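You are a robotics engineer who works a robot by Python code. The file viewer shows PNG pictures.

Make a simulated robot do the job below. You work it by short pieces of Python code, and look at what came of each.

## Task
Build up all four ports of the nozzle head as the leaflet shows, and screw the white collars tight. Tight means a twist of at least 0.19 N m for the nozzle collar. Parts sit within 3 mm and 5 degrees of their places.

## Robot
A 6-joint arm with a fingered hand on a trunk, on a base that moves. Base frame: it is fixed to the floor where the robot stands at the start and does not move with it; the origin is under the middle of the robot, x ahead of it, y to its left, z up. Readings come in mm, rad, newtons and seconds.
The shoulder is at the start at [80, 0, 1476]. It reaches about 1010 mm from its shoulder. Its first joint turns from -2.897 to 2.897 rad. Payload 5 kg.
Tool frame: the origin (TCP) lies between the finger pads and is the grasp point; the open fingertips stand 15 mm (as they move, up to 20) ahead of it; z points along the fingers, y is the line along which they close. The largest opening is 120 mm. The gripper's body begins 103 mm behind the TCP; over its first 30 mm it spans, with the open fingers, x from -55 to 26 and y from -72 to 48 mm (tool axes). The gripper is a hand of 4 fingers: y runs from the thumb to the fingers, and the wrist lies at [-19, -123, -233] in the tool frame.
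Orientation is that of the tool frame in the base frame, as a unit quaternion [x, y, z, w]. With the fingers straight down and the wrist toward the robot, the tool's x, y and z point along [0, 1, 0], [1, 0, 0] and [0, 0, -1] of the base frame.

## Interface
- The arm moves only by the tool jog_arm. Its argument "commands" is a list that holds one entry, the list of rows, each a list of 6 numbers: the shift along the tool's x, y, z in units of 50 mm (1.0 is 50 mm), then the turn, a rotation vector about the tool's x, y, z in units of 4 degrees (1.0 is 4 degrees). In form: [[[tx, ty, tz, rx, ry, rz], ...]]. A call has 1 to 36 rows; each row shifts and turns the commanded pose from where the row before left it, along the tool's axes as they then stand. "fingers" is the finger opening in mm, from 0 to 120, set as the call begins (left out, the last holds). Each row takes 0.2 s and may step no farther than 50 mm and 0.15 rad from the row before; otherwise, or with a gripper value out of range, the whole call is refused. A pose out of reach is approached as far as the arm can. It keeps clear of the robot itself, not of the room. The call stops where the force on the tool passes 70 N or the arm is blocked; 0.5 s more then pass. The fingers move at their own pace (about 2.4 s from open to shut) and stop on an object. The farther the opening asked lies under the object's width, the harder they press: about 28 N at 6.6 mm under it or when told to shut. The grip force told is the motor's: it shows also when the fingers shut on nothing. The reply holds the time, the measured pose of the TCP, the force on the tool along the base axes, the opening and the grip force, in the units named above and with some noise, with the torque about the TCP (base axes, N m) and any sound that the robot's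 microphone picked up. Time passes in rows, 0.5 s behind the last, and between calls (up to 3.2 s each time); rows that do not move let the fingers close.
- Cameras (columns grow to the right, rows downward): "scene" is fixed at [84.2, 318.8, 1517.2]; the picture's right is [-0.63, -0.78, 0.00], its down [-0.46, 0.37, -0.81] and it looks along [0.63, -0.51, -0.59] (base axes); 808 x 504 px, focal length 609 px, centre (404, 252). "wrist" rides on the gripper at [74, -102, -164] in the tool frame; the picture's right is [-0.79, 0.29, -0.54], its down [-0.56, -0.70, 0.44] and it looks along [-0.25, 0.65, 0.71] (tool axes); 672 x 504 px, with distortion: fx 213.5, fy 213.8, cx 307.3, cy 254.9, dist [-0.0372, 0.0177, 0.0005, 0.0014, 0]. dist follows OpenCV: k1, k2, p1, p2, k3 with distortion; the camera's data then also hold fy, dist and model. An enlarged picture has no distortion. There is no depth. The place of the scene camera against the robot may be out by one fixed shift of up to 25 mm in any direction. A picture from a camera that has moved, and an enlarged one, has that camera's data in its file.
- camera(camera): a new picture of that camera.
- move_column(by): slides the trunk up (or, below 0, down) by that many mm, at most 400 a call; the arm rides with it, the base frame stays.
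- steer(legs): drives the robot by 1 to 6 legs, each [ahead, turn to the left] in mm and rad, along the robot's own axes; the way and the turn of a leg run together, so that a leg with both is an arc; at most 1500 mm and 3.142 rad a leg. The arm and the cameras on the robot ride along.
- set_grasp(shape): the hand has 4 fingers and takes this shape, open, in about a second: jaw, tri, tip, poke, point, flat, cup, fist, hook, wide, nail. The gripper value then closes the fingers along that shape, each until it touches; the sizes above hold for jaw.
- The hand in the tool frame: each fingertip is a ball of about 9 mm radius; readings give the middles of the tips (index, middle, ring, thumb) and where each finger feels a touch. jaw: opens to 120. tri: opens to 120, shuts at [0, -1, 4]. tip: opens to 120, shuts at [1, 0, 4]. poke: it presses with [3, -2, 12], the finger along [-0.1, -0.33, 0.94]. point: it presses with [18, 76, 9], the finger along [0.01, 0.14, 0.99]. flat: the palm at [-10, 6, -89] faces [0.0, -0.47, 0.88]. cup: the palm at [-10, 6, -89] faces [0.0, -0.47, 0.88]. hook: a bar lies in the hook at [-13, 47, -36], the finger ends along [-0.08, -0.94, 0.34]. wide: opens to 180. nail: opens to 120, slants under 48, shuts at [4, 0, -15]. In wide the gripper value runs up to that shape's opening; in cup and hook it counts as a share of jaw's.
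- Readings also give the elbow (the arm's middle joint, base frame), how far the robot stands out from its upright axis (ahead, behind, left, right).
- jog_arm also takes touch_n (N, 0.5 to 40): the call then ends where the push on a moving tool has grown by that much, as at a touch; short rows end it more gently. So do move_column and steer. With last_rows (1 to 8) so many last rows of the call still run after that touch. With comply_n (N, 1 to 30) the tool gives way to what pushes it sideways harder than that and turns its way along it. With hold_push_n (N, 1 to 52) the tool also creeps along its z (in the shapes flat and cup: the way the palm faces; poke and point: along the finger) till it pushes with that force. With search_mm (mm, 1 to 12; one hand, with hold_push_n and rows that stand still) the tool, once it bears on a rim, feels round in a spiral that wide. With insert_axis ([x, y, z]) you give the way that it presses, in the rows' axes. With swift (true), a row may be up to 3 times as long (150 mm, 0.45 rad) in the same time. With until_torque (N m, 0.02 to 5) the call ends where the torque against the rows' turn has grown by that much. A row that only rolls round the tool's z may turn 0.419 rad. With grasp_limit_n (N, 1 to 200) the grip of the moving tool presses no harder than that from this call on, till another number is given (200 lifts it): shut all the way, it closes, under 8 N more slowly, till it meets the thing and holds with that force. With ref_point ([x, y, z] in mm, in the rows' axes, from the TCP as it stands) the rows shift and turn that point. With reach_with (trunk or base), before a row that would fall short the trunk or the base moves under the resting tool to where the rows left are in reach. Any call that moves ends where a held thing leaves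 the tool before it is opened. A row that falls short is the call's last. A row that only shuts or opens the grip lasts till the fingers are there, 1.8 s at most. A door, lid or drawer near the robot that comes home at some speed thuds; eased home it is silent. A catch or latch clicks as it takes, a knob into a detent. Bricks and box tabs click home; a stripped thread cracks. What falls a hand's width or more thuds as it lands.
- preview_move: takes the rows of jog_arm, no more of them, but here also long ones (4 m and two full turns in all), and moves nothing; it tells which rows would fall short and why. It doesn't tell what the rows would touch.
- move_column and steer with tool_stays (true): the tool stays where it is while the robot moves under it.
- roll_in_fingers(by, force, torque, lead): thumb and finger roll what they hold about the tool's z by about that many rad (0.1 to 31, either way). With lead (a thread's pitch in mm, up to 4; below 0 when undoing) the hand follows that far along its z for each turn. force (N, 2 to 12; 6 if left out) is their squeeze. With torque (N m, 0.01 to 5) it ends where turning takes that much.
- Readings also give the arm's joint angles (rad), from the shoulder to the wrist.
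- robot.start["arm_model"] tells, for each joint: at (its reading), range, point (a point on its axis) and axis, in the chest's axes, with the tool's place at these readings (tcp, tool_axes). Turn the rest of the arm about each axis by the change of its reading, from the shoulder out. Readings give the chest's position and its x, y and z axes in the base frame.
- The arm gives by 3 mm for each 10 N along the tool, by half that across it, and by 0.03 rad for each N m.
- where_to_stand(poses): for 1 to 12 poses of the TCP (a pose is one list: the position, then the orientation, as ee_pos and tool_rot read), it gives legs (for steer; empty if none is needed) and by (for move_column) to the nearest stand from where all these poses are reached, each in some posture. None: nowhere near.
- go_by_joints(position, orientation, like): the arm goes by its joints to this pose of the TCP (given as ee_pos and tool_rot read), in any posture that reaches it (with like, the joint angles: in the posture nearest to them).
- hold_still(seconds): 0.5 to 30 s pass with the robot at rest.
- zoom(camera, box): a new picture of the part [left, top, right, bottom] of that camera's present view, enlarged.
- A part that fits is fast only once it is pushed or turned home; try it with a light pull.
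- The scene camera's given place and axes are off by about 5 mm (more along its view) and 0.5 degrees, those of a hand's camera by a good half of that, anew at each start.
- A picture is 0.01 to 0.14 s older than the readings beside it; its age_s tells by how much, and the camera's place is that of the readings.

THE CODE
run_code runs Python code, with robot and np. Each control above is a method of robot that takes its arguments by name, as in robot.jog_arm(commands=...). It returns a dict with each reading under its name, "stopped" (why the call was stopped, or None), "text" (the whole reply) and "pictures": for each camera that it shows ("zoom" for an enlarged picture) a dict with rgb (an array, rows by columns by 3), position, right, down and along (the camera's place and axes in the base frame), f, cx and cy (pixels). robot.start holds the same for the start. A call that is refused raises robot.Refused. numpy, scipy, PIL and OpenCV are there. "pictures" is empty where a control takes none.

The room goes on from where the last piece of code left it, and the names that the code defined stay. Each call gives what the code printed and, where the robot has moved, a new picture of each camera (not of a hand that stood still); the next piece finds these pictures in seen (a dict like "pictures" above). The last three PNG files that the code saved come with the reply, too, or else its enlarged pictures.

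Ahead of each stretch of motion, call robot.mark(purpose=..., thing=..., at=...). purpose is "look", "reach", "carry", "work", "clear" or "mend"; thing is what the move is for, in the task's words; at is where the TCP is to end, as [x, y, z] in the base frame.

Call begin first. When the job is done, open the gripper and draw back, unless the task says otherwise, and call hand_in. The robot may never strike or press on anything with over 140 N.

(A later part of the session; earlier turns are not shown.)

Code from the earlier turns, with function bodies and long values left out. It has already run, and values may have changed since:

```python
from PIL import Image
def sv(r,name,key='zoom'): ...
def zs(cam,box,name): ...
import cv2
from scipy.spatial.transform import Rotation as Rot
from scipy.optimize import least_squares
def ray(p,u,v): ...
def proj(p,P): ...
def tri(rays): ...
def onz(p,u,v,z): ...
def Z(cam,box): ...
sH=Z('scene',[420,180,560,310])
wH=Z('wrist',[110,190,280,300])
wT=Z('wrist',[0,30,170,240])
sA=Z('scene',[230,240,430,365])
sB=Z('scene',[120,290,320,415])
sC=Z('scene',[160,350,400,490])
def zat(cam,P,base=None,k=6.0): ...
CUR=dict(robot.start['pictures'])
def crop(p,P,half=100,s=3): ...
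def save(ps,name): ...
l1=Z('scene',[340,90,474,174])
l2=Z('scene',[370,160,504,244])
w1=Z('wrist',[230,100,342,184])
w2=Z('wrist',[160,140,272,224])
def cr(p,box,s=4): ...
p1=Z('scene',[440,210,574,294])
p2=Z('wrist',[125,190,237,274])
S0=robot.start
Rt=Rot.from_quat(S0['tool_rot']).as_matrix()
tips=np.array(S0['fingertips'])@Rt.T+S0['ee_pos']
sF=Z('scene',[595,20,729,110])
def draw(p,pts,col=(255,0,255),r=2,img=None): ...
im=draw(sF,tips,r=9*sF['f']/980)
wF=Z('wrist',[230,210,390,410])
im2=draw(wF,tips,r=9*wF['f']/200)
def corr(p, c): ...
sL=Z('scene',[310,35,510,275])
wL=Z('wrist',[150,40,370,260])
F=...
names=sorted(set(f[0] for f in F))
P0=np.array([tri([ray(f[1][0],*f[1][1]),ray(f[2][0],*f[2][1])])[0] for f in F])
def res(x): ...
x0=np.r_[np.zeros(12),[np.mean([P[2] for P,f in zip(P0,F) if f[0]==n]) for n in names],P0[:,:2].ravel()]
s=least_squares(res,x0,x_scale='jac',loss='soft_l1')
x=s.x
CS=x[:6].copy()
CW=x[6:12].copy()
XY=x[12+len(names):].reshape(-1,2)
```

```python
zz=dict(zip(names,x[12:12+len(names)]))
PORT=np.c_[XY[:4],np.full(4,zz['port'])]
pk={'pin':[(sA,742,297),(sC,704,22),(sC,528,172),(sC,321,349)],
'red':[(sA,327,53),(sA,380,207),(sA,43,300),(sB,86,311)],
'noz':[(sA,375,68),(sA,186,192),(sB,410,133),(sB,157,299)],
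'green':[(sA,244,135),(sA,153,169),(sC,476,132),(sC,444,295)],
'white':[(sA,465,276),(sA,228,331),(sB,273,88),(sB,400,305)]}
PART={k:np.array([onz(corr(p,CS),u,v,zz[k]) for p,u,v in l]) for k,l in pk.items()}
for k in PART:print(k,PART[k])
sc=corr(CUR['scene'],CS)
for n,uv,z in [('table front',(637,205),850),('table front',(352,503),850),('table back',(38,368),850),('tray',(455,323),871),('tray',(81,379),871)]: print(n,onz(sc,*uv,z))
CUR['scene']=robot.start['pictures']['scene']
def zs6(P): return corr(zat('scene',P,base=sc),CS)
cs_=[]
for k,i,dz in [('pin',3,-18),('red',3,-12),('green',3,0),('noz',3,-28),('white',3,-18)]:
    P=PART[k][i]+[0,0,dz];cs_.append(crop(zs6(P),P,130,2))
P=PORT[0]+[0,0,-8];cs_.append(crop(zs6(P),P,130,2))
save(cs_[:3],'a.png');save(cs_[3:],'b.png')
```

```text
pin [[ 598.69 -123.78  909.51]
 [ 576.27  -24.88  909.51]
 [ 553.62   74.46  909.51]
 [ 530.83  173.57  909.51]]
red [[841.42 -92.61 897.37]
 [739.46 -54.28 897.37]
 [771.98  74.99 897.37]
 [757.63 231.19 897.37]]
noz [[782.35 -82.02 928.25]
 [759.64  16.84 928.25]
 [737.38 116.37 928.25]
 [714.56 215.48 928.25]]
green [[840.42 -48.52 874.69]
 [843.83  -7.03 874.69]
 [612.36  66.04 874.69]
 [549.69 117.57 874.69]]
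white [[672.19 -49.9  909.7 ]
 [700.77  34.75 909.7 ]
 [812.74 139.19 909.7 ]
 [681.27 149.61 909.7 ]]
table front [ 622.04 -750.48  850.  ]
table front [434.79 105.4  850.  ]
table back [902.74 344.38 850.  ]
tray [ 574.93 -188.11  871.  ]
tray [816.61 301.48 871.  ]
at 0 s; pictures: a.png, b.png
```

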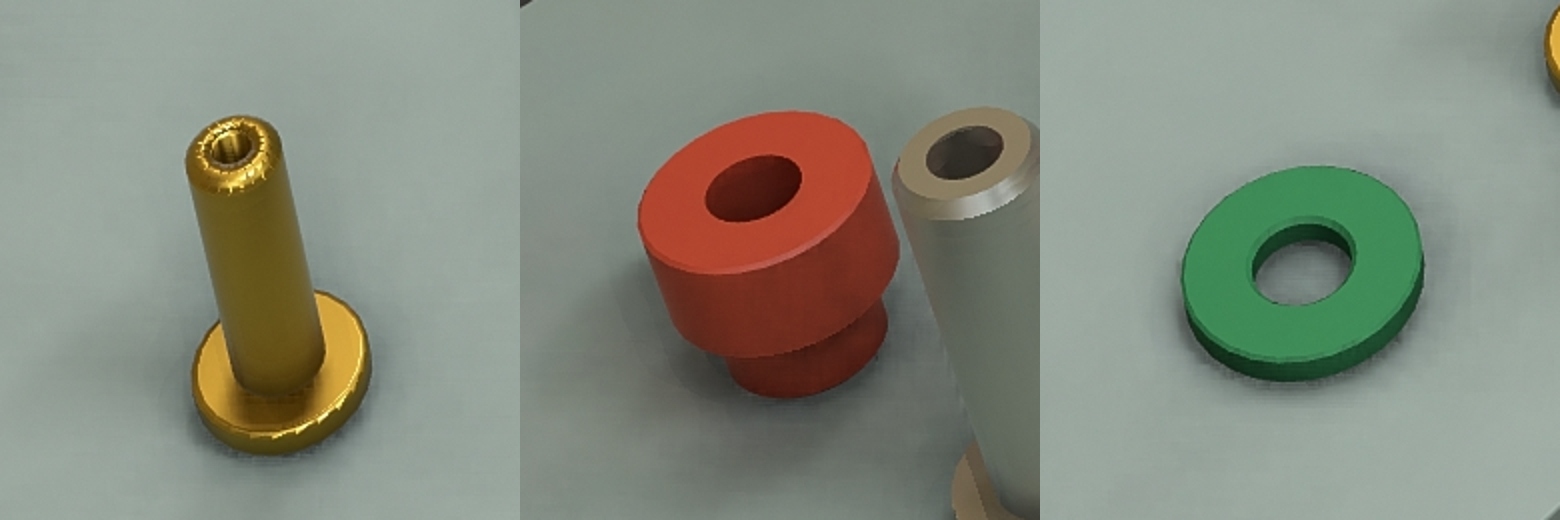

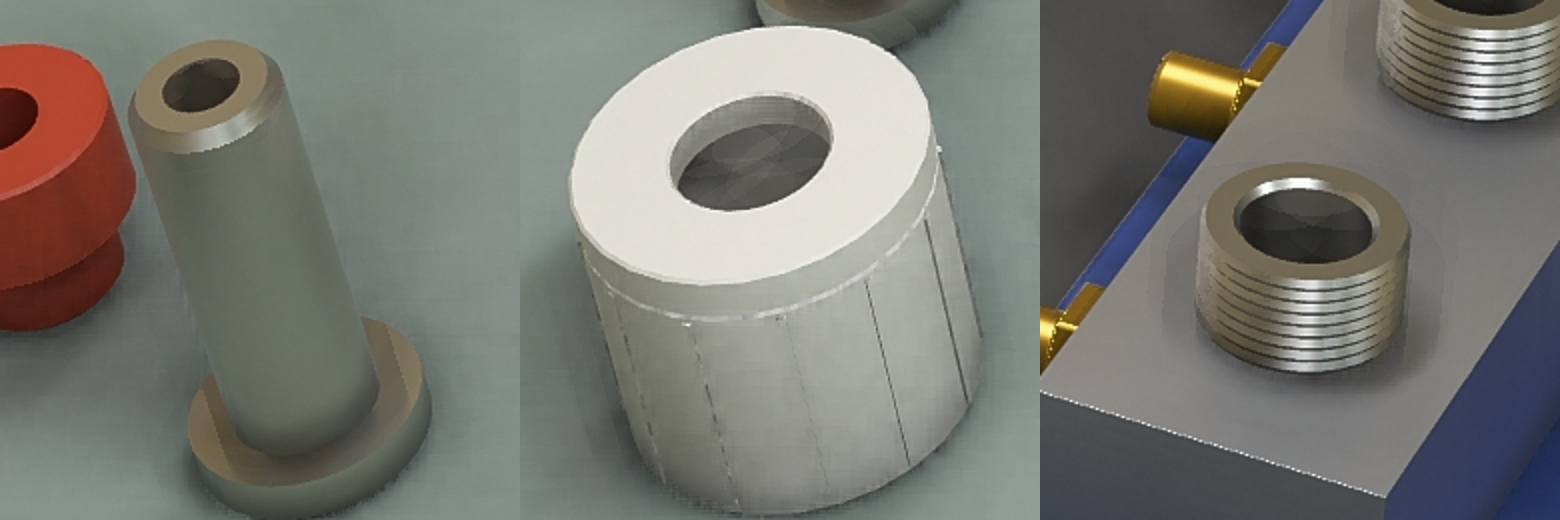

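```python
from scipy.ndimage import map_coordinates, gaussian_filter
# a model: solids (r_in, r_out, z0, z1); edges: ('c', r, z) circles, ('s', r, z0, z1) silhouettes. z=0 is the part's top.
def model(kind,d):
    if kind=='pin':   # rs, rf, Ls (top to flange top), tf, stub r, stub length
        rs,rf,L,tf,rt,Lt=d
        return [(0,rs,-L,0),(0,rf,-L-tf,-L),(0,rt,-L-tf-Lt,-L-tf)],[('s',rs,-L+1,-2.5),('cb',rs-0.3,-0.9),('cb',rf-0.2,-L-0.3),('cf',rf-0.2,-L-tf+0.3),('s',rt,-L-tf-Lt+1,-L-tf),('cf',rt-0.3,-L-tf-Lt+0.5)]
    if kind=='red':
        ro,ri,h1,r2,h=d
        return [(ri,ro,-h1,0),(ri,r2,-h,-h1)],[('c',ri,0),('cb',ro-0.1,-0.2),('s',ro,-h1,-0.5),('cf',ro,-h1),('s',r2,-h,-h1),('cf',r2-0.1,-h+0.2)]
    if kind=='green':
        ro,ri,h=d
        return [(ri,ro,-h,0)],[('cb',ro-0.1,-0.2),('cf',ro-0.1,-h+0.2),('cf',ri+0.1,-0.2),('cb',ri+0.1,-h+0.2)]
    if kind=='noz':
        rs,ri,L,rf,tf=d
        return [(ri,rs,-L,0),(ri,rf,-L-tf,-L)],[('c',ri,0),('s',rs,-L+1,-2),('cb',rf,-L),('cf',rf,-L-tf),('s',rf,-L-tf,-L)]
    if kind=='white':
        ro,ri,h,rb=d
        return [(ri,ro,-4,0),(15,rb,-h,-5)],[('c',ro,0),('cf',ri,0),('s',rb,-h,-6),('cf',rb,-h)]
    if kind=='port':
        ro,ri,h=d
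        return [(ri,ro,-h,0)],[('cb',ro-0.2,-0.2),('cb',ri,-0.8),('cf',ri+0.2,-0.3),('s',ro,-h,-1),('cf',ro,-h)]
def frame(t):
    return Rot.from_rotvec([t[0],t[1],0]).as_matrix()
def mpts(kind,d,P,t,cam,n=28):
    sol,ed=model(kind,d);R=frame(t);c=R.T@(np.array(cam)-P);a0=np.arctan2(c[1],c[0]);D=np.hypot(c[0],c[1]);pts=[];tan=[];ids=[]
    for j,e in enumerate(ed):
        if e[0][0]=='c':
            if e[0]=='c':a=a0+np.linspace(0,2*np.pi,2*n,endpoint=False)
            elif e[0]=='cf':a=a0+np.linspace(-1.4,1.4,n)
            else:a=a0+np.pi+np.linspace(-1.5,1.5,n)
            pts.append(np.c_[e[1]*np.cos(a),e[1]*np.sin(a),np.full(len(a),e[2])]);tan.append(np.c_[-np.sin(a),np.cos(a),0*a]);ids+=[j]*len(a)
        else:
            b=np.arccos(min(1,e[1]/D))
            for sg in(-1,1):
                z=np.linspace(e[2],e[3],n//2);a=a0+sg*b
                pts.append(np.c_[np.full(len(z),e[1]*np.cos(a)),np.full(len(z),e[1]*np.sin(a)),z]);tan.append(np.tile([0,0,1.],(len(z),1)));ids+=[j]*len(z)
    pts=np.vstack(pts);tan=np.vstack(tan)
    return pts@R.T+P,tan@R.T,np.array(ids)
def hidden(pts,cam,objs,m=0.45):
    v=np.array(cam)-pts;v/=np.linalg.norm(v,axis=1)[:,None]
    Q=pts[:,None,:]+v[:,None,:]*np.arange(0.6,110,0.6)[None,:,None];h=np.zeros(len(pts),bool)
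    for kind,d,P,t in objs:
        if kind=='caps':  # capsule P..t radius d
            ab=t-P;s=np.clip(((Q-P)@ab)/max(ab@ab,1e-9),0,1);h|=(np.linalg.norm(Q-P-s[...,None]*ab,axis=2)<d).any(1);continue
        L=(Q-P)@frame(t);r=np.hypot(L[...,0],L[...,1]);z=L[...,2]
        for ri,ro,z0,z1 in model(kind,d)[0]:
            h|=((r>(ri+m if ri>0 else -1))&(r<ro-m)&(z>z0+m*0.7)&(z<z1-m*0.7)).any(1)
    return h
def edges(p,pts,tan,wmm,thr=1.2):
    if 'sm' not in p:p['sm']=np.dstack([gaussian_filter(np.sqrt(p['rgb'][...,i].astype(float))*16,1.0) for i in range(3)])
    uv=proj(p,pts);t=proj(p,pts+0.1*tan)-uv;t/=np.linalg.norm(t,axis=1)[:,None]+1e-9;nr=np.c_[t[:,1],-t[:,0]]
    scale=p['f']/np.mean((pts-p['position'])@p['along']);w=max(2.5,wmm*scale);s=np.arange(-w-1,w+1.01,0.5)
    I=0
    for o in(-1.5,0,1.5):
        G=uv[:,None,:]+nr[:,None,:]*s[None,:,None]+o*t[:,None,:]
        I=I+np.stack([map_coordinates(p['sm'][...,i],[G[...,1],G[...,0]],order=1,mode='nearest') for i in range(3)],-1)/3
    g=np.linalg.norm(I[:,2:]-I[:,:-2],axis=2);s=s[1:-1]
    loc=np.zeros_like(g,bool);loc[:,1:-1]=(g[:,1:-1]>=g[:,2:])&(g[:,1:-1]>=g[:,:-2])
    sc_=np.where(loc,np.sqrt(g)*np.exp(-0.5*(s/(w*0.9))**2),0);k=sc_.argmax(1).clip(1,len(s)-2);i=np.arange(len(k))
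    a,b,c=g[i,k-1],g[i,k],g[i,k+1];off=s[k]+0.5*np.clip(0.5*(a-c)/(a-2*b+c-1e-9),-1,1)
    H,W=p['rgb'].shape[:2]
    ok=(b>thr)&(sc_.max(1)>0)&(uv[:,0]>3)&(uv[:,0]<W-3)&(uv[:,1]>3)&(uv[:,1]<H-3)
    return uv+nr*off[:,None],nr,ok,scale
DIM={'pin':[4.65,8.8,35,3,4.5,9],'red':[13,5.3,16,9,26],'green':[12.5,5.2,3.5],'noz':[8.5,4,52,13,5],'white':[20,9,38,20.3],'port':[14.5,9.5,17]}
def fit(kind,pics,P,t=(0,0),free='xy',dfree=(),skip=(),occ=(),ws=(1.5,1.0,0.6,0.4,0.4),d=None,prior=None):
    P=np.array(P,float);t=np.array(t,float);d=np.array(DIM[kind] if d is None else d,float)
    full=np.r_[P,t,d];idx=[i for i,c in enumerate('xyzab') if c in free]+[5+i for i in dfree];f0=full.copy()
    for w in ws:
        obs=[]
        for p in pics:
            pts,tan,ids=mpts(kind,full[5:],full[:3],full[3:5],p['position'])
            e,nr,ok,scl=edges(p,pts,tan,w)
            ok&=~hidden(pts,p['position'],[(kind,full[5:],full[:3],full[3:5])]+list(occ))&~np.isin(ids,skip)
            obs.append((p,e,nr,ok,scl))
        def rs(v):
            f=full.copy();f[idx]=v;r=[]
            for p,e,nr,ok,scl in obs:
                pts=mpts(kind,f[5:],f[:3],f[3:5],p['position'])[0]
                r.append((((proj(p,pts)-e)*nr).sum(1)/scl)[ok])
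            pr=np.r_[np.full(3,0.02),np.full(2,0.5),np.full(len(d),0.03)] if prior is None else prior
            r.append(((f-f0)*pr)[idx])
            return np.concatenate(r)
        s=least_squares(rs,full[idx],loss='cauchy',f_scale=max(0.12,w*0.25),x_scale=[0.03 if i in(3,4) else 1 for i in idx]);full[idx]=s.x
    r=s.fun[:-len(idx)]
    return dict(kind=kind,P=full[:3].copy(),t=full[3:5].copy(),d=full[5:].copy(),med=float(np.median(abs(r))),n=len(r),good=float(np.mean(abs(r)<0.2)),obs=obs,occ=list(occ),skip=skip)
def show(p,fs,half=None,s=2,at=None):
    if not isinstance(fs,list):fs=[fs]
    f=fs[0];sol=model(f['kind'],f['d'])[0];zmin=min(a[2] for a in sol)
    C=f['P']+[0,0,zmin/2] if at is None else at
    q=crop(p,C,half or 125,s);im=q['rgb'].copy()
    for f in fs:
        pts,tan,ids=mpts(f['kind'],f['d'],f['P'],f['t'],p['position'])
        ok=~hidden(pts,p['position'],[(g['kind'],g['d'],g['P'],g['t']) for g in fs]+f.get('occ',[]))&~np.isin(ids,f.get('skip',()))
        if ok.any():draw(q,pts[ok],r=0.7,img=im)
    return im
ims=[];SP={}
for k in ['pin','red','green','noz','white','port']:
    PP=PORT if k=='port' else PART[k]
    for i in range(4):
        P=PP[i];p=zs6(P+[0,0,-15]);SP[k,i]=p
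        df={'pin':(0,1,2,3),'red':(0,1,2,3,4),'green':(0,1,2),'noz':(0,1,2,3,4),'white':(0,1,2,3),'port':(0,1,2)}[k]
        f=fit(k,[p],P,dfree=df,skip=(4,5) if k=='pin' else ())
        print(k,i,f['P'],f['d'],round(f['med'],3),f['n'],round(f['good'],2))
    ims.append(show(p,f,half=135))
save(ims[:3],'a.png');save(ims[3:],'b.png')
```

```text
pin 0 [ 599.35 -124.25  909.51] [ 4.56  8.92 35.02  3.73  4.5   9.  ] 0.036 82 0.96
pin 1 [576.77 -24.96 909.51] [ 4.59  8.93 34.98  3.8   4.5   9.  ] 0.024 80 0.96
pin 2 [554.13  74.41 909.51] [ 4.6   8.93 34.98  3.7   4.5   9.  ] 0.026 82 0.99
pin 3 [531.6  173.71 909.51] [ 4.61  8.98 36.16  2.5   4.5   9.  ] 0.028 82 0.95
red 0 [841.35 -92.53 897.37] [12.58  5.17 16.6   8.73 25.92] 0.05 165 0.92
red 1 [740.08 -54.35 897.37] [12.61  5.18 16.71  8.82 25.75] 0.022 163 0.93
red 2 [772.01  75.09 897.37] [12.6   5.2  14.26  8.83 25.74] 0.036 179 1.0
red 3 [757.63 231.35 897.37] [12.59  5.21 14.3   8.85 25.69] 0.026 177 0.99
green 0 [840.97 -48.65 874.69] [12.71  5.38  3.83] 0.034 106 0.99
green 1 [844.6   -7.07 874.69] [12.7   5.4   3.85] 0.036 104 0.97
green 2 [612.67  65.81 874.69] [12.76  5.3   3.67] 0.034 110 0.93
green 3 [549.57 117.62 874.69] [12.79  5.25  3.62] 0.026 112 0.93
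noz 0 [782.27 -81.97 928.25] [ 8.08  3.93 50.8  12.61  6.95] 0.034 145 0.84
noz 1 [759.71  17.21 928.25] [ 8.08  3.96 50.76 12.59  8.82] 0.021 130 0.9
noz 2 [737.19 116.43 928.25] [ 8.04  3.97 50.89 12.67  5.73] 0.028 143 0.95
noz 3 [714.6  215.64 928.25] [ 8.05  3.97 50.67 12.58  6.35] 0.04 156 0.93
white 0 [671.79 -49.5  909.7 ] [19.76  8.78 37.94 19.65] 0.038 139 0.91
white 1 [700.63  34.99 909.7 ] [19.76  8.79 37.72 19.81] 0.042 138 0.93
white 2 [812.69 139.63 909.7 ] [19.81  8.8  37.83 19.72] 0.037 140 0.92
white 3 [681.24 150.03 909.7 ] [19.77  8.78 37.77 19.75] 0.056 139 0.9
port 0 [ 645.11 -294.33  921.38] [14.67  9.27 14.97] 0.043 140 0.9
port 1 [ 673.1  -357.44  921.38] [14.67  9.24 14.97] 0.044 140 0.91
port 2 [ 701.09 -420.53  921.38] [14.68  9.2  14.9 ] 0.055 136 0.93
port 3 [ 729.04 -483.55  921.38] [14.7   9.18 14.93] 0.067 134 0.88
at 0 s; pictures: a.png, b.png
```

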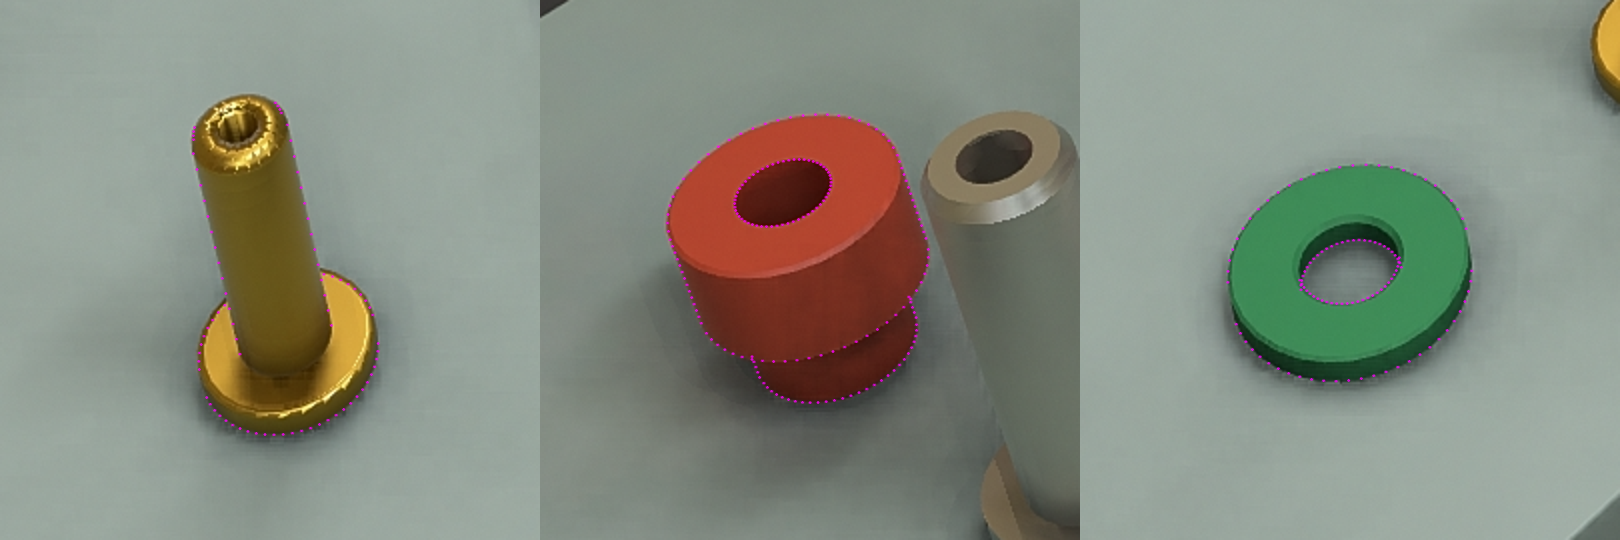

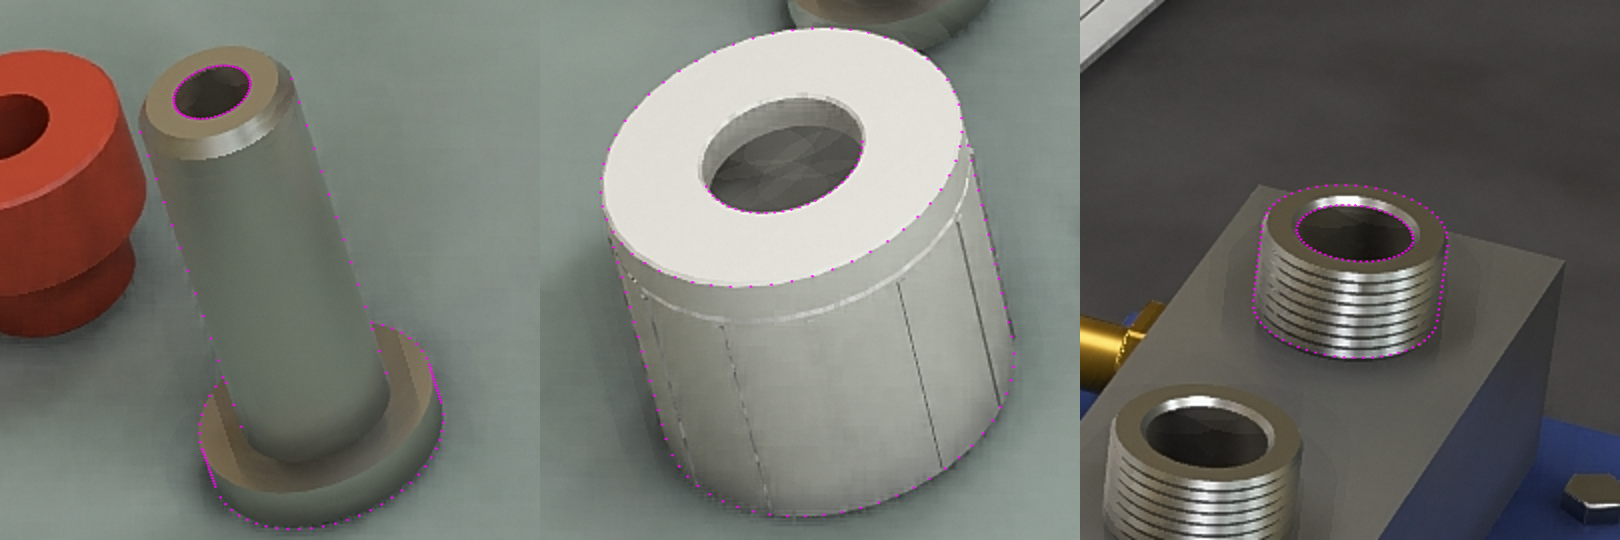

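```python
DIM.update({'pin':[4.6,8.9,35,3.65,4.5,9],'red':[12.6,5.2,14.3,8.83,25.75],'green':[12.72,5.35,3.75],'noz':[8.06,3.96,50.8,12.6,6.0],'white':[19.77,8.79,37.8,19.75],'port':[14.68,9.22,15]})
for k in ['pin','red','green','noz','white','port']:
    for i in range(4):
        A=PORT if k=='port' else PART[k]
        A[i]=fit(k,[SP[k,i]],A[i],skip=(4,5) if k=='pin' else ())['P']
AM=S0['arm_model'];JI=[0,1,3,4,5,6];RG=np.array(AM['range'])[JI];AT=np.array(AM['at'])[JI];JP=np.array(AM['point'])[JI];JA=np.array(AM['axis'])[JI]
JA/=np.linalg.norm(JA,axis=1)[:,None]
def fk(q,full=False):
    R=np.eye(3);t=np.zeros(3);pts=[]
    for i in range(6):
        pts.append(R@JP[i]+t)
        r=Rot.from_rotvec(JA[i]*(q[i]-AT[i])).as_matrix();t=R@(JP[i]-r@JP[i])+t;R=R@r
    P=R@np.array(AM['tcp'])+t;Rr=R@np.array(AM['tool_axes']).T
    return (P,Rr,np.array(pts)) if full else (P,Rr)
def Ryaw(deg): return Rot.from_euler('z',deg,degrees=True).as_matrix()@np.array([[0,1,0],[1,0,0],[0,0,-1.]])
def ik(P,R,chest,q0=AT,hd=0):
    H=Rot.from_euler('z',hd).as_matrix();Pl=H.T@(np.array(P)-chest);Rl=H.T@R
    def r(q):
        p,rr=fk(q);return np.r_[p-Pl,200*Rot.from_matrix(rr@Rl.T).as_rotvec()]
    s=least_squares(r,np.clip(q0,RG[:,0]+1e-3,RG[:,1]-1e-3),bounds=(RG[:,0],RG[:,1]));return s.x,np.linalg.norm(s.fun)
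T={'pin0':PART['pin'][0],'pin3':PART['pin'][3],'red0':PART['red'][0],'red3':PART['red'][3],'g1':PART['green'][1],'w2':PART['white'][2],'port0':PORT[0]+[0,0,20],'port3':PORT[3]+[0,0,20],'port3hi':PORT[3]+[0,0,120]}
for ch in [(0,0,1476),(0,0,1350),(60,-100,1400)]:
    print(ch)
    for n,P in T.items():
        o=''
        for yaw in(-25,0,24):
            q,e=ik(P,Ryaw(yaw),np.array(ch));o+=f' | {yaw}: e{e:5.1f} {q}'
        print(n,o)
```

```text
(0, 0, 1476)
pin0  | -25: e  0.0 [ 0.22  0.09  1.8  -0.14 -1.25  0.22] | 0: e  0.0 [ 0.35  0.12  1.76  0.22 -1.27 -0.35] | 24: e  0.0 [ 0.43  0.2   1.65  0.48 -1.41 -0.82]
pin3  | -25: e  0.0 [-0.56  0.05  1.85 -0.53 -1.51  0.92] | 0: e  0.0 [-0.44 -0.02  1.93 -0.27 -1.31  0.43] | 24: e  0.0 [-0.3  -0.02  1.93  0.08 -1.26 -0.12]
red0  | -25: e  0.0 [ 0.09  0.77  0.67 -0.28 -0.85  0.47] | 0: e  0.0 [ 0.17  0.8   0.63  0.15 -0.79 -0.24] | 24: e  6.2 [ 0.24  1.    0.21  0.57 -0.73 -0.99]
red3  | -25: e  0.0 [-0.44  0.66  0.89 -0.53 -1.16  1.  ] | 0: e  0.0 [-0.36  0.57  1.04 -0.26 -1.01  0.43] | 24: e  0.0 [-0.28  0.58  1.03  0.1  -0.97 -0.17]
g1  | -25: e  0.0 [-0.04  0.83  0.5  -0.41 -0.78  0.69] | 0: e  0.0 [ 0.04  0.8   0.55  0.04 -0.7  -0.06] | 24: e  6.6 [ 0.11  0.96  0.21  0.52 -0.64 -0.86]
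w2  | -25: e  0.0 [-0.28  0.73  0.79 -0.47 -1.05  0.85] | 0: e  0.0 [-0.19  0.66  0.91 -0.14 -0.94  0.24] | 24: e  0.0 [-0.11  0.71  0.83  0.23 -0.93 -0.38]
port0  | -25: e  0.0 [ 0.53  0.36  1.51  0.06 -1.23 -0.09] | 0: e  0.0 [ 0.62  0.43  1.41  0.37 -1.31 -0.62] | 24: e  0.0 [ 0.67  0.55  1.21  0.57 -1.44 -1.07]
port3  | -25: e  4.7 [ 0.7   1.06  0.21  0.26 -0.64 -0.42] | 0: e 26.1 [ 0.75  1.07  0.21  0.58 -0.77 -1.05] | 24: e 53.5 [ 0.77  1.08  0.21  0.68 -0.93 -1.48]
port3hi  | -25: e  0.0 [ 0.7   0.94  0.76  0.18 -1.08 -0.3 ] | 0: e  3.0 [ 0.76  1.2   0.21  0.52 -0.97 -0.96] | 24: e 31.7 [ 0.78  1.21  0.21  0.64 -1.11 -1.38]
(0, 0, 1350)
pin0  | -25: e  0.0 [ 0.22  0.21  2.04 -0.13 -1.61  0.17] | 0: e  0.0 [ 0.35  0.23  2.01  0.21 -1.62 -0.27] | 24: e  0.0 [ 0.43  0.31  1.89  0.48 -1.72 -0.66]
pin3  | -25: e  0.0 [-0.56  0.17  2.1  -0.55 -1.83  0.73] | 0: e  0.0 [-0.44  0.1   2.18 -0.26 -1.68  0.33] | 24: e  0.0 [-0.3   0.1   2.18  0.07 -1.64 -0.09]
red0  | -25: e  0.0 [ 0.09  0.75  1.08 -0.22 -1.23  0.36] | 0: e  0.0 [ 0.17  0.76  1.06  0.11 -1.19 -0.18] | 24: e  0.0 [ 0.24  0.86  0.87  0.4  -1.22 -0.7 ]
red3  | -25: e  0.0 [-0.44  0.67  1.23 -0.48 -1.47  0.82] | 0: e  0.0 [-0.36  0.61  1.35 -0.22 -1.35  0.35] | 24: e  0.0 [-0.28  0.61  1.34  0.09 -1.31 -0.14]
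g1  | -25: e  0.0 [-0.04  0.75  1.03 -0.3  -1.2   0.51] | 0: e  0.0 [ 0.04  0.74  1.05  0.03 -1.14 -0.04] | 24: e  0.0 [ 0.11  0.81  0.9   0.34 -1.16 -0.58]
w2  | -25: e  0.0 [-0.28  0.74  1.15 -0.41 -1.38  0.69] | 0: e  0.0 [-0.19  0.69  1.23 -0.12 -1.29  0.19] | 24: e  0.0 [-0.11  0.72  1.18  0.19 -1.28 -0.3 ]
port0  | -25: e  0.0 [ 0.53  0.47  1.73  0.06 -1.56 -0.07] | 0: e  0.0 [ 0.62  0.53  1.63  0.36 -1.61 -0.5 ] | 24: e  0.0 [ 0.67  0.63  1.45  0.57 -1.71 -0.9 ]
port3  | -25: e  0.0 [ 0.7   0.95  0.82  0.18 -1.15 -0.29] | 0: e  0.0 [ 0.76  1.17  0.35  0.49 -1.08 -0.9 ] | 24: e 27.5 [ 0.79  1.24  0.21  0.63 -1.15 -1.36]
port3hi  | -25: e  0.0 [ 0.7   1.03  0.96  0.16 -1.36 -0.25] | 0: e  0.0 [ 0.76  1.17  0.66  0.44 -1.35 -0.75] | 24: e 17.1 [ 0.79  1.37  0.21  0.61 -1.3  -1.28]
(60, -100, 1400)
pin0  | -25: e  0.0 [-0.03 -0.02  2.15 -0.27 -1.55  0.39] | 0: e  0.0 [ 0.13 -0.02  2.15  0.08 -1.5  -0.11] | 24: e  0.0 [ 0.25  0.05  2.08  0.38 -1.59 -0.56]
pin3  | -25: e  0.0 [-0.85  0.15  1.96 -0.64 -1.83  1.03] | 0: e  0.0 [-0.76  0.05  2.07 -0.43 -1.62  0.62] | 24: e  0.0 [-0.62  0.02  2.12 -0.12 -1.5   0.17]
red0  | -25: e  0.0 [-0.07  0.55  1.3  -0.31 -1.28  0.51] | 0: e  0.0 [ 0.02  0.54  1.32  0.01 -1.21 -0.02] | 24: e  0.0 [ 0.1   0.6   1.22  0.32 -1.25 -0.53]
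red3  | -25: e  0.0 [-0.63  0.65  1.12 -0.56 -1.45  1.05] | 0: e  0.0 [-0.56  0.55  1.29 -0.34 -1.3   0.56] | 24: e  0.0 [-0.47  0.53  1.33 -0.04 -1.22  0.06]
g1  | -25: e  0.0 [-0.21  0.59  1.17 -0.39 -1.24  0.68] | 0: e  0.0 [-0.13  0.55  1.23 -0.08 -1.14  0.13] | 24: e  0.0 [-0.04  0.59  1.16  0.25 -1.15 -0.41]
w2  | -25: e  0.0 [-0.46  0.65  1.16 -0.5  -1.39  0.88] | 0: e  0.0 [-0.38  0.58  1.28 -0.24 -1.26  0.38] | 24: e  0.0 [-0.29  0.59  1.28  0.08 -1.22 -0.13]
port0  | -25: e  0.0 [ 0.39  0.2   1.99 -0.03 -1.54  0.03] | 0: e  0.0 [ 0.51  0.24  1.93  0.3  -1.59 -0.41] | 24: e  0.0 [ 0.58  0.33  1.79  0.54 -1.72 -0.81]
port3  | -25: e  0.0 [ 0.64  0.58  1.38  0.13 -1.33 -0.19] | 0: e  0.0 [ 0.71  0.67  1.23  0.41 -1.39 -0.68] | 24: e  0.0 [ 0.75  0.81  0.95  0.59 -1.49 -1.13]
port3hi  | -25: e  0.0 [ 0.64  0.68  1.51  0.12 -1.56 -0.17] | 0: e  0.0 [ 0.71  0.75  1.37  0.4  -1.6  -0.59] | 24: e  0.0 [ 0.75  0.87  1.12  0.59 -1.69 -1.  ]
at 0 s; pictures: none, as the robot has not moved
```

```python
a=Z('wrist',[0,240,350,504]);b=Z('scene',[330,230,808,504]);save([a,b],'a.png')
wc=corr(CUR['wrist'],CW)
for uv in[(0,386),(8,390),(22,428),(0,472)]:
    print(uv,[onz(wc,*uv,z) for z in (0,150,300)])
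for uv in [(0,258),(297,342),(0,297),(228,362)]: print(uv,onz(wc,*uv,850),onz(wc,*uv,0))
for P in [PORT[3]+[0,0,20],PORT[3]+[0,0,130]]:
  for yaw in(0,24):
    print(robot.where_to_stand(poses=[list(P)+list(Rot.from_matrix(Ryaw(yaw)).as_quat()),list(PART['red'][3])+list(Rot.from_matrix(Ryaw(yaw)).as_quat()),list(PART['green'][1])+list(Rot.from_matrix(Ryaw(yaw)).as_quat())])['text'])
```

```text
(0, 386) [array([277.72, -44.98,   0.  ]), array([293.67, -90.91, 150.  ]), array([ 309.62, -136.85,  300.  ])]
(8, 390) [array([273.23, -72.01,   0.  ]), array([ 289.68, -114.96,  150.  ]), array([ 306.13, -157.91,  300.  ])]
(22, 428) [array([ 198.93, -196.12,    0.  ]), array([ 223.58, -225.36,  150.  ]), array([ 248.23, -254.61,  300.  ])]
(0, 472) [array([ 110.32, -246.1 ,    0.  ]), array([ 144.75, -269.83,  150.  ]), array([ 179.19, -293.55,  300.  ])]
(0, 258) [ 497.58 -162.21  850.  ] [623.71 337.36   0.  ]
(297, 342) [ 614.83 -704.5   850.  ] [  937.05 -1111.84     0.  ]
(0, 297) [ 452.82 -210.54  850.  ] [504.1  208.22   0.  ]
(228, 362) [ 505.14 -566.63  850.  ] [ 643.92 -743.42    0.  ]
legs: [[0.0, -0.464], [167.7, 0.0], [0.0, 0.464]]
by: -100.0
legs: [[0.0, -0.785], [212.1, 0.0], [0.0, 0.785]]
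by: -100.0
legs: [[0.0, -0.464], [167.7, 0.0], [0.0, 0.464]]
by: -100.0
legs: [[0.0, -0.785], [212.1, 0.0], [0.0, 0.785]]
by: -100.0
at 0 s; pictures: scene, wrist, a.png
```

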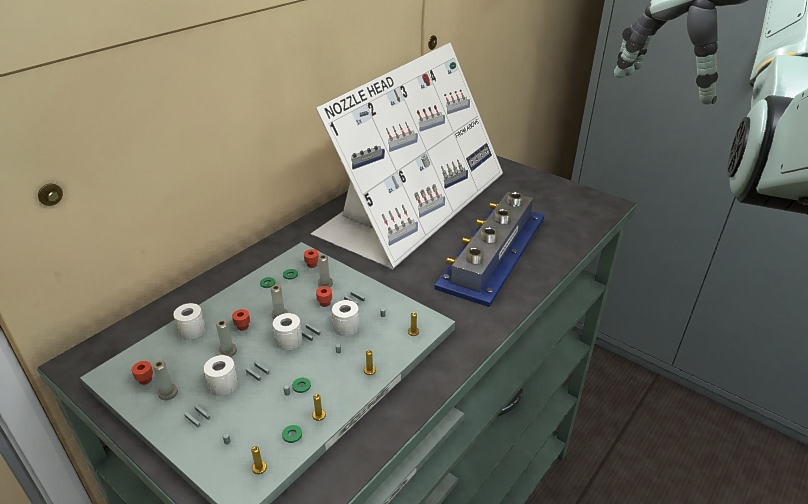

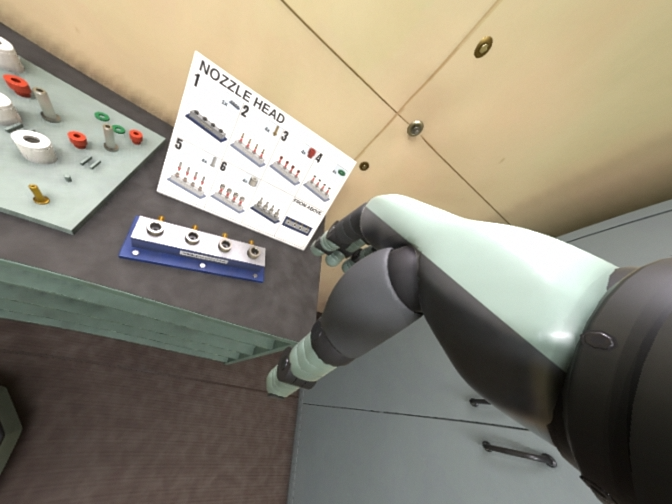

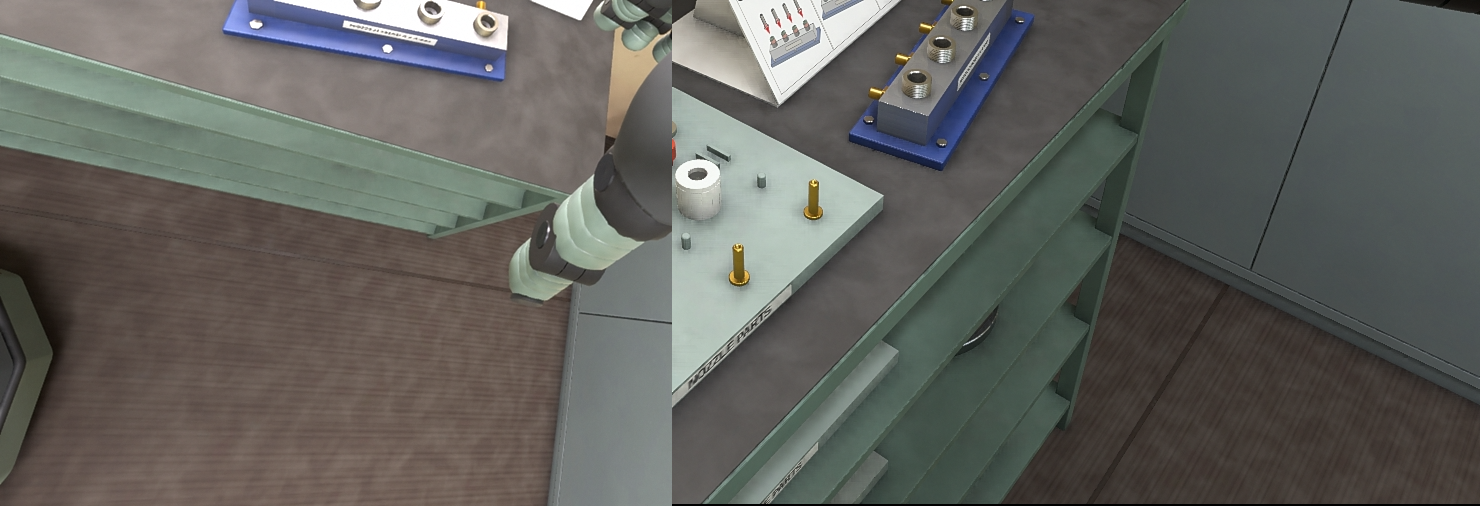

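```python
LOG=[];ST={'r':S0}
def upd(r,quiet=False):
    ST['r']=r;LOG.append({k:v for k,v in r.items() if k!='pictures'})
    for k,v in r.get('pictures',{}).items():
        if k in('scene','wrist'):CUR[k]=v
    if not quiet:
        R=Rot.from_quat(r['tool_rot']).as_matrix();yaw=np.degrees(np.arctan2(R[1,1],R[0,1]))
        print('t',r['clock'],'pos',r['ee_pos'],'yaw %.1f'%yaw,'z',R[:2,2].round(4).tolist(),'F',r['contact_force'],'M',r['moment'],'w',r['width'],'g',r['gripper_force'],'stop',r['stopped'])
    return r
def pose():
    r=ST['r'];return np.array(r['ee_pos'],float),Rot.from_quat(r['tool_rot']).as_matrix()
def rows_of(Ps,Rs,P0,R0):
    rows=[]
    for P,R in zip(Ps,Rs):
        rows.append(list(R0.T@(P-P0)/50)+list(np.degrees(Rot.from_matrix(R0.T@R).as_rotvec())/4));P0,R0=P,R
    return [[float(v) for v in r] for r in rows]
def path(P0,R0,wps,R1,vmax=44,acc=14,rad=35,vend=4,rot=(0.1,0.85)):
    pts=[np.array(P0,float)]+[np.array(w,float) for w in wps];dense=[pts[0]]
    for i in range(1,len(pts)-1):
        a,b,c=pts[i-1],pts[i],pts[i+1];la,lc=np.linalg.norm(b-a),np.linalg.norm(c-b)
        rr=rad[i-1] if hasattr(rad,'__len__') else rad
        ra=min(rr,la*(0.999 if i==1 else 0.5));rc=min(rr,lc*(0.999 if i==len(pts)-2 else 0.5))
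        A=b+(a-b)*ra/la;C=b+(c-b)*rc/lc
        dense+=[(1-u)**2*A+2*u*(1-u)*b+u*u*C for u in np.linspace(0,1,15)]
    dense.append(pts[-1]);dense=np.array(dense);s=np.r_[0,np.cumsum(np.linalg.norm(np.diff(dense,axis=0),axis=1))];L=s[-1]
    rv=Rot.from_matrix(R0.T@R1).as_rotvec();ang=np.linalg.norm(rv)
    n=1
    while True:
        v=np.minimum(np.minimum(acc*(np.arange(n)+0.7),vend+acc*0.7*np.arange(n)[::-1]),vmax)
        if v.sum()>=L:
            ss=np.cumsum(v)/v.sum();u=np.clip((ss-rot[0])/(rot[1]-rot[0]),0,1);u=u*u*(3-2*u)
            if np.max(np.diff(np.r_[0,u]))*ang<0.14:break
        n+=1
    Ps=[np.array([np.interp(a*L,s,dense[:,j]) for j in range(3)]) for a in ss]
    Rs=[R0@Rot.from_rotvec(rv*a).as_matrix() for a in u]
    return Ps,Rs
CMD={}
def go(wps,R1=None,fingers=None,pre=0,post=0,frm=None,pk={},**kw):
    P0,R0=(CMD['P'],CMD['R']) if frm is None else frm
    R1=R0 if R1 is None else R1
    Ps,Rs=path(P0,R0,wps,R1,**pk);rows=[[0.]*6]*pre+rows_of(Ps,Rs,P0,R0)+[[0.]*6]*post
    if fingers is not None:kw['fingers']=fingers
    r=upd(robot.jog_arm(commands=[rows],**kw));CMD['P'],CMD['R']=Ps[-1],Rs[-1]
    print('   rows',len(rows),'meas-cmd',pose()[0]-CMD['P'],np.degrees(Rot.from_matrix(pose()[1]@CMD['R'].T).as_rotvec()))
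    return r
def sync(): CMD['P'],CMD['R']=pose()
def mark(p,t,at): robot.mark(purpose=p,thing=t,at=[float(round(v,1)) for v in at])
sync()
for n,P in T.items():
    print(n,*ik(P,Ryaw(24),np.array([85,-147,1476])),*ik(P+[0,0,110],Ryaw(24),np.array([85,-147,1476])))
print(ik([514,23,1080],Ryaw(24),np.array([0,0,1476])))
mark('reach','brass pin',[514,23,1080])
r=upd(robot.set_grasp(shape='tip'));print(r['text'])
```

```text
pin0 [ 0.14 -0.1   2.    0.33 -1.35 -0.53] 1.3147097043319175e-13 [ 0.14  0.01  2.24  0.32 -1.67 -0.43] 1.9073503897110128e-13
pin3 [-0.77 -0.02  1.92 -0.22 -1.29  0.34] 3.960473514905131e-13 [-0.77  0.08  2.15 -0.21 -1.62  0.27] 2.955072738419976e-13
red0 [ 0.02  0.5   1.16  0.3  -1.08 -0.5 ] 3.180851540443059e-13 [ 0.02  0.54  1.42  0.27 -1.37 -0.42] 2.7456464589682707e-13
red3 [-0.57  0.52  1.13 -0.1  -1.01  0.17] 4.0430950517237414e-13 [-0.57  0.56  1.39 -0.09 -1.31  0.14] 2.0938678292368475e-13
g1 [-0.12  0.53  1.04  0.21 -0.96 -0.36] 4.554692601699406e-13 [-0.12  0.55  1.34  0.18 -1.27 -0.29] 2.090315744567048e-13
w2 [-0.38  0.54  1.13  0.03 -1.02 -0.04] 4.150487033214675e-13 [-0.38  0.58  1.38  0.02 -1.32 -0.03] 2.5984927709025687e-13
port0 [ 0.52  0.16  1.8   0.51 -1.55 -0.84] 2.8317578212039267e-13 [ 0.52  0.28  1.99  0.52 -1.82 -0.69] 2.652442516404365e-13
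port3 [ 0.72  0.63  1.07  0.59 -1.42 -1.15] 2.865186206856231e-13 [ 0.72  0.68  1.31  0.58 -1.66 -0.99] 8.942825281053791e-12
port3hi [ 0.72  0.67  1.29  0.58 -1.64 -1.  ] 1.725008303849948e-11 [ 0.72  0.78  1.42  0.6  -1.84 -0.87] 2.9987137296457004e-13
(array([ 0.14,  0.12,  2.33,  0.34, -1.86, -0.36]), np.float64(2.4024100422666586e-13))
t 0.9 pos [522.8, -535.1, 1194.2] yaw 0.0 z [0.0, 0.0] F [0.5, -0.9, -0.6] M [0.0, -0.02, 0.02] w 116.1 g 0.1 stop None
clock: 0.9
ee_pos: [522.8, -535.1, 1194.2]
tool_rot: [0.707, 0.707, 0.0, 0.0]
contact_force: [0.5, -0.9, -0.6]
moment: [0.0, -0.02, 0.02]
width: 116.1
gripper_force: 0.1
shape: tip
fingertips: [[0.0, 63.7, 5.2], [-12.3, -4.7, -49.3], [-33.3, -9.0, -63.1], [1.0, -69.5, 2.4]]
joint angles: [1.049, 0.909, 0.0, 1.302, 0.567, -1.81, -0.798]
elbow: [251.6, -297.0, 1256.9]
trunk travel left (down, up): [-755.0, 85.0]
robot x, y, heading: [-4.4, 1.4, 0.001]
stands out: [598.0, 296.0, 338.0, 611.0]
chest position: [0.1, -0.4, 1475.9]
chest axes: [[1.0, 0.0, 0.0], [0.0, 1.0, 0.0002], [0.0, -0.0002, 1.0]]
at 1 s; pictures: scene, wrist
```

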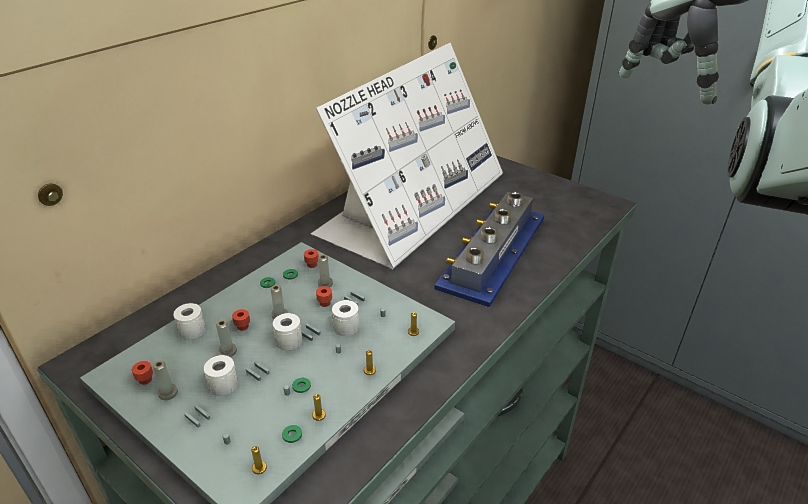

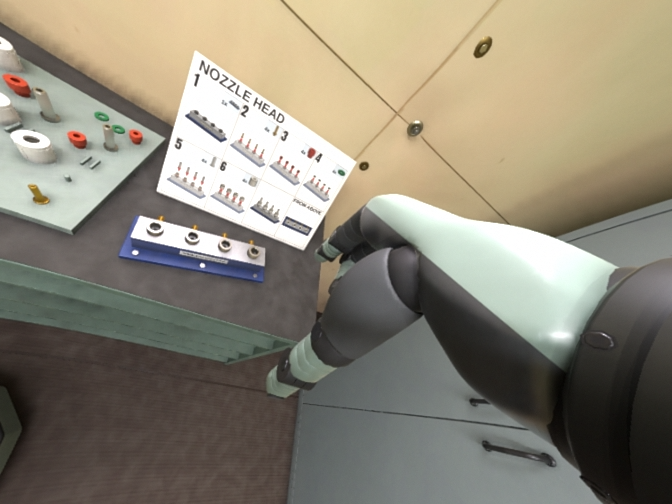

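```python
def tw(pts):
    P,R=pose();return np.array(pts,float)@R.T+P
def Zs(P,k=6): return corr(zat('scene',P,base=corr(CUR['scene'],CS),k=k),CS)
def Zw(P,k=6): return corr(zat('wrist',P,base=corr(CUR['wrist'],CW),k=k),CW)
tips=tw(ST['r']['fingertips'])
a=Zs(tw([0,0,-40]),5);b=Zw(tw([0,0,-20]),3)
save([draw(a,tips,r=9*a['f']/950),draw(b,tips,r=9*b['f']/200)],'a.png')
```

```text
at 1 s; pictures: a.png
```

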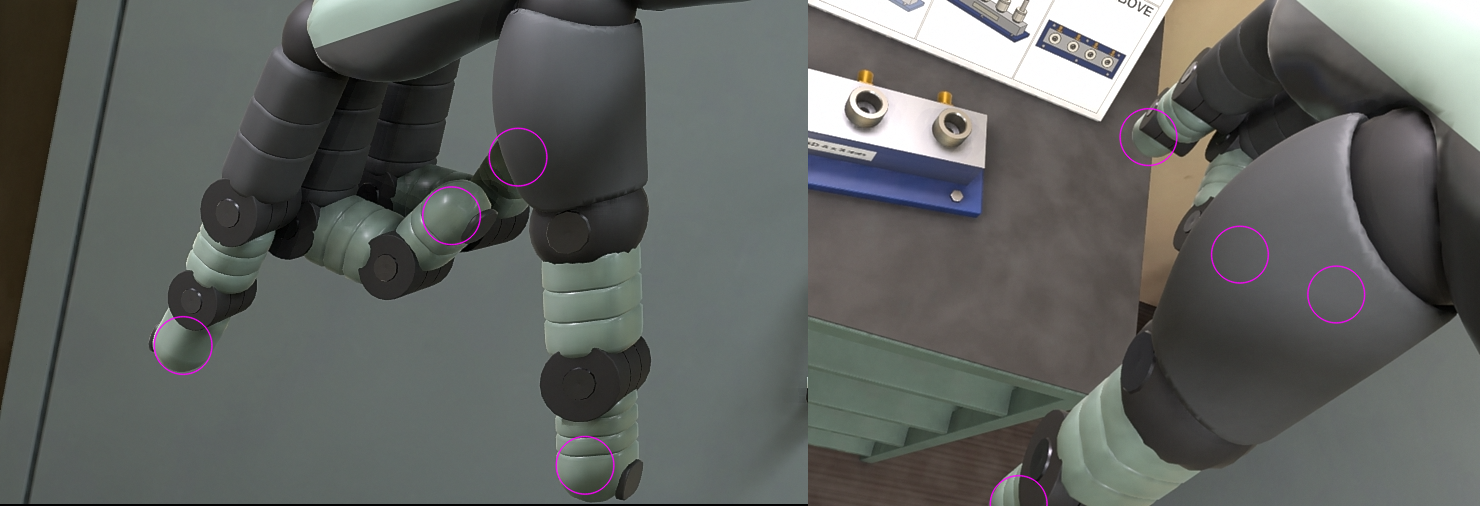

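```python
CAL=[]  # wrist and scene enlargements kept for calibration
for k,i in [('port',0),('port',1),('port',2),('port',3),('pin',0),('white',0),('red',1),('noz',0),('green',0),('red',0)]:
    P=(PORT if k=='port' else PART[k])[i]
    CAL.append((0,k,i,zat('wrist',P+[0,0,-12],base=corr(CUR['wrist'],CW))))
CMD['P']=np.array([522.9,-535.1,1194.1]);CMD['R']=Ryaw(0)
mark('reach','brass pin',[514,23,1080])
r=go([[545,-250,1140],[514,23,1080]],Ryaw(24),fingers=32,pk=dict(rad=200))
print(r['text'])
```

```text
t 4.8 pos [514.6, 20.3, 1081.2] yaw 23.8 z [-0.0012, 0.0055] F [-0.4, 0.2, 0.4] M [0.0, 0.03, -0.01] w 31.4 g 0.0 stop None
   rows 17 meas-cmd [ 0.6 -2.7  1.2] [ 0.32  0.07 -0.17]
clock: 4.8
ee_pos: [514.6, 20.3, 1081.2]
tool_rot: [0.546, 0.838, 0.002, -0.002]
contact_force: [-0.4, 0.2, 0.4]
moment: [0.0, 0.03, -0.01]
width: 31.4
gripper_force: 0.0
shape: tip
fingertips: [[1.2, 24.4, 4.9], [-11.8, -4.1, -54.4], [-33.5, -9.4, -66.0], [-0.4, -25.6, 3.4]]
joint angles: [0.145, 0.119, 0.0, 2.334, 0.344, -1.868, -0.358]
elbow: [164.5, -9.9, 1074.9]
joints allow a turn about the tool's z of: [1.222, -0.349]
trunk travel left (down, up): [-755.0, 85.0]
robot x, y, heading: [-4.4, 1.4, 0.001]
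stands out: [575.0, 296.0, 338.0, 338.0]
chest position: [-0.0, -0.2, 1475.9]
chest axes: [[1.0, 0.0, 0.0001], [0.0, 1.0, 0.0001], [-0.0001, -0.0001, 1.0]]
at 5 s; pictures: scene, wrist, 077_zoom.png, 078_zoom.png, 079_zoom.png
```

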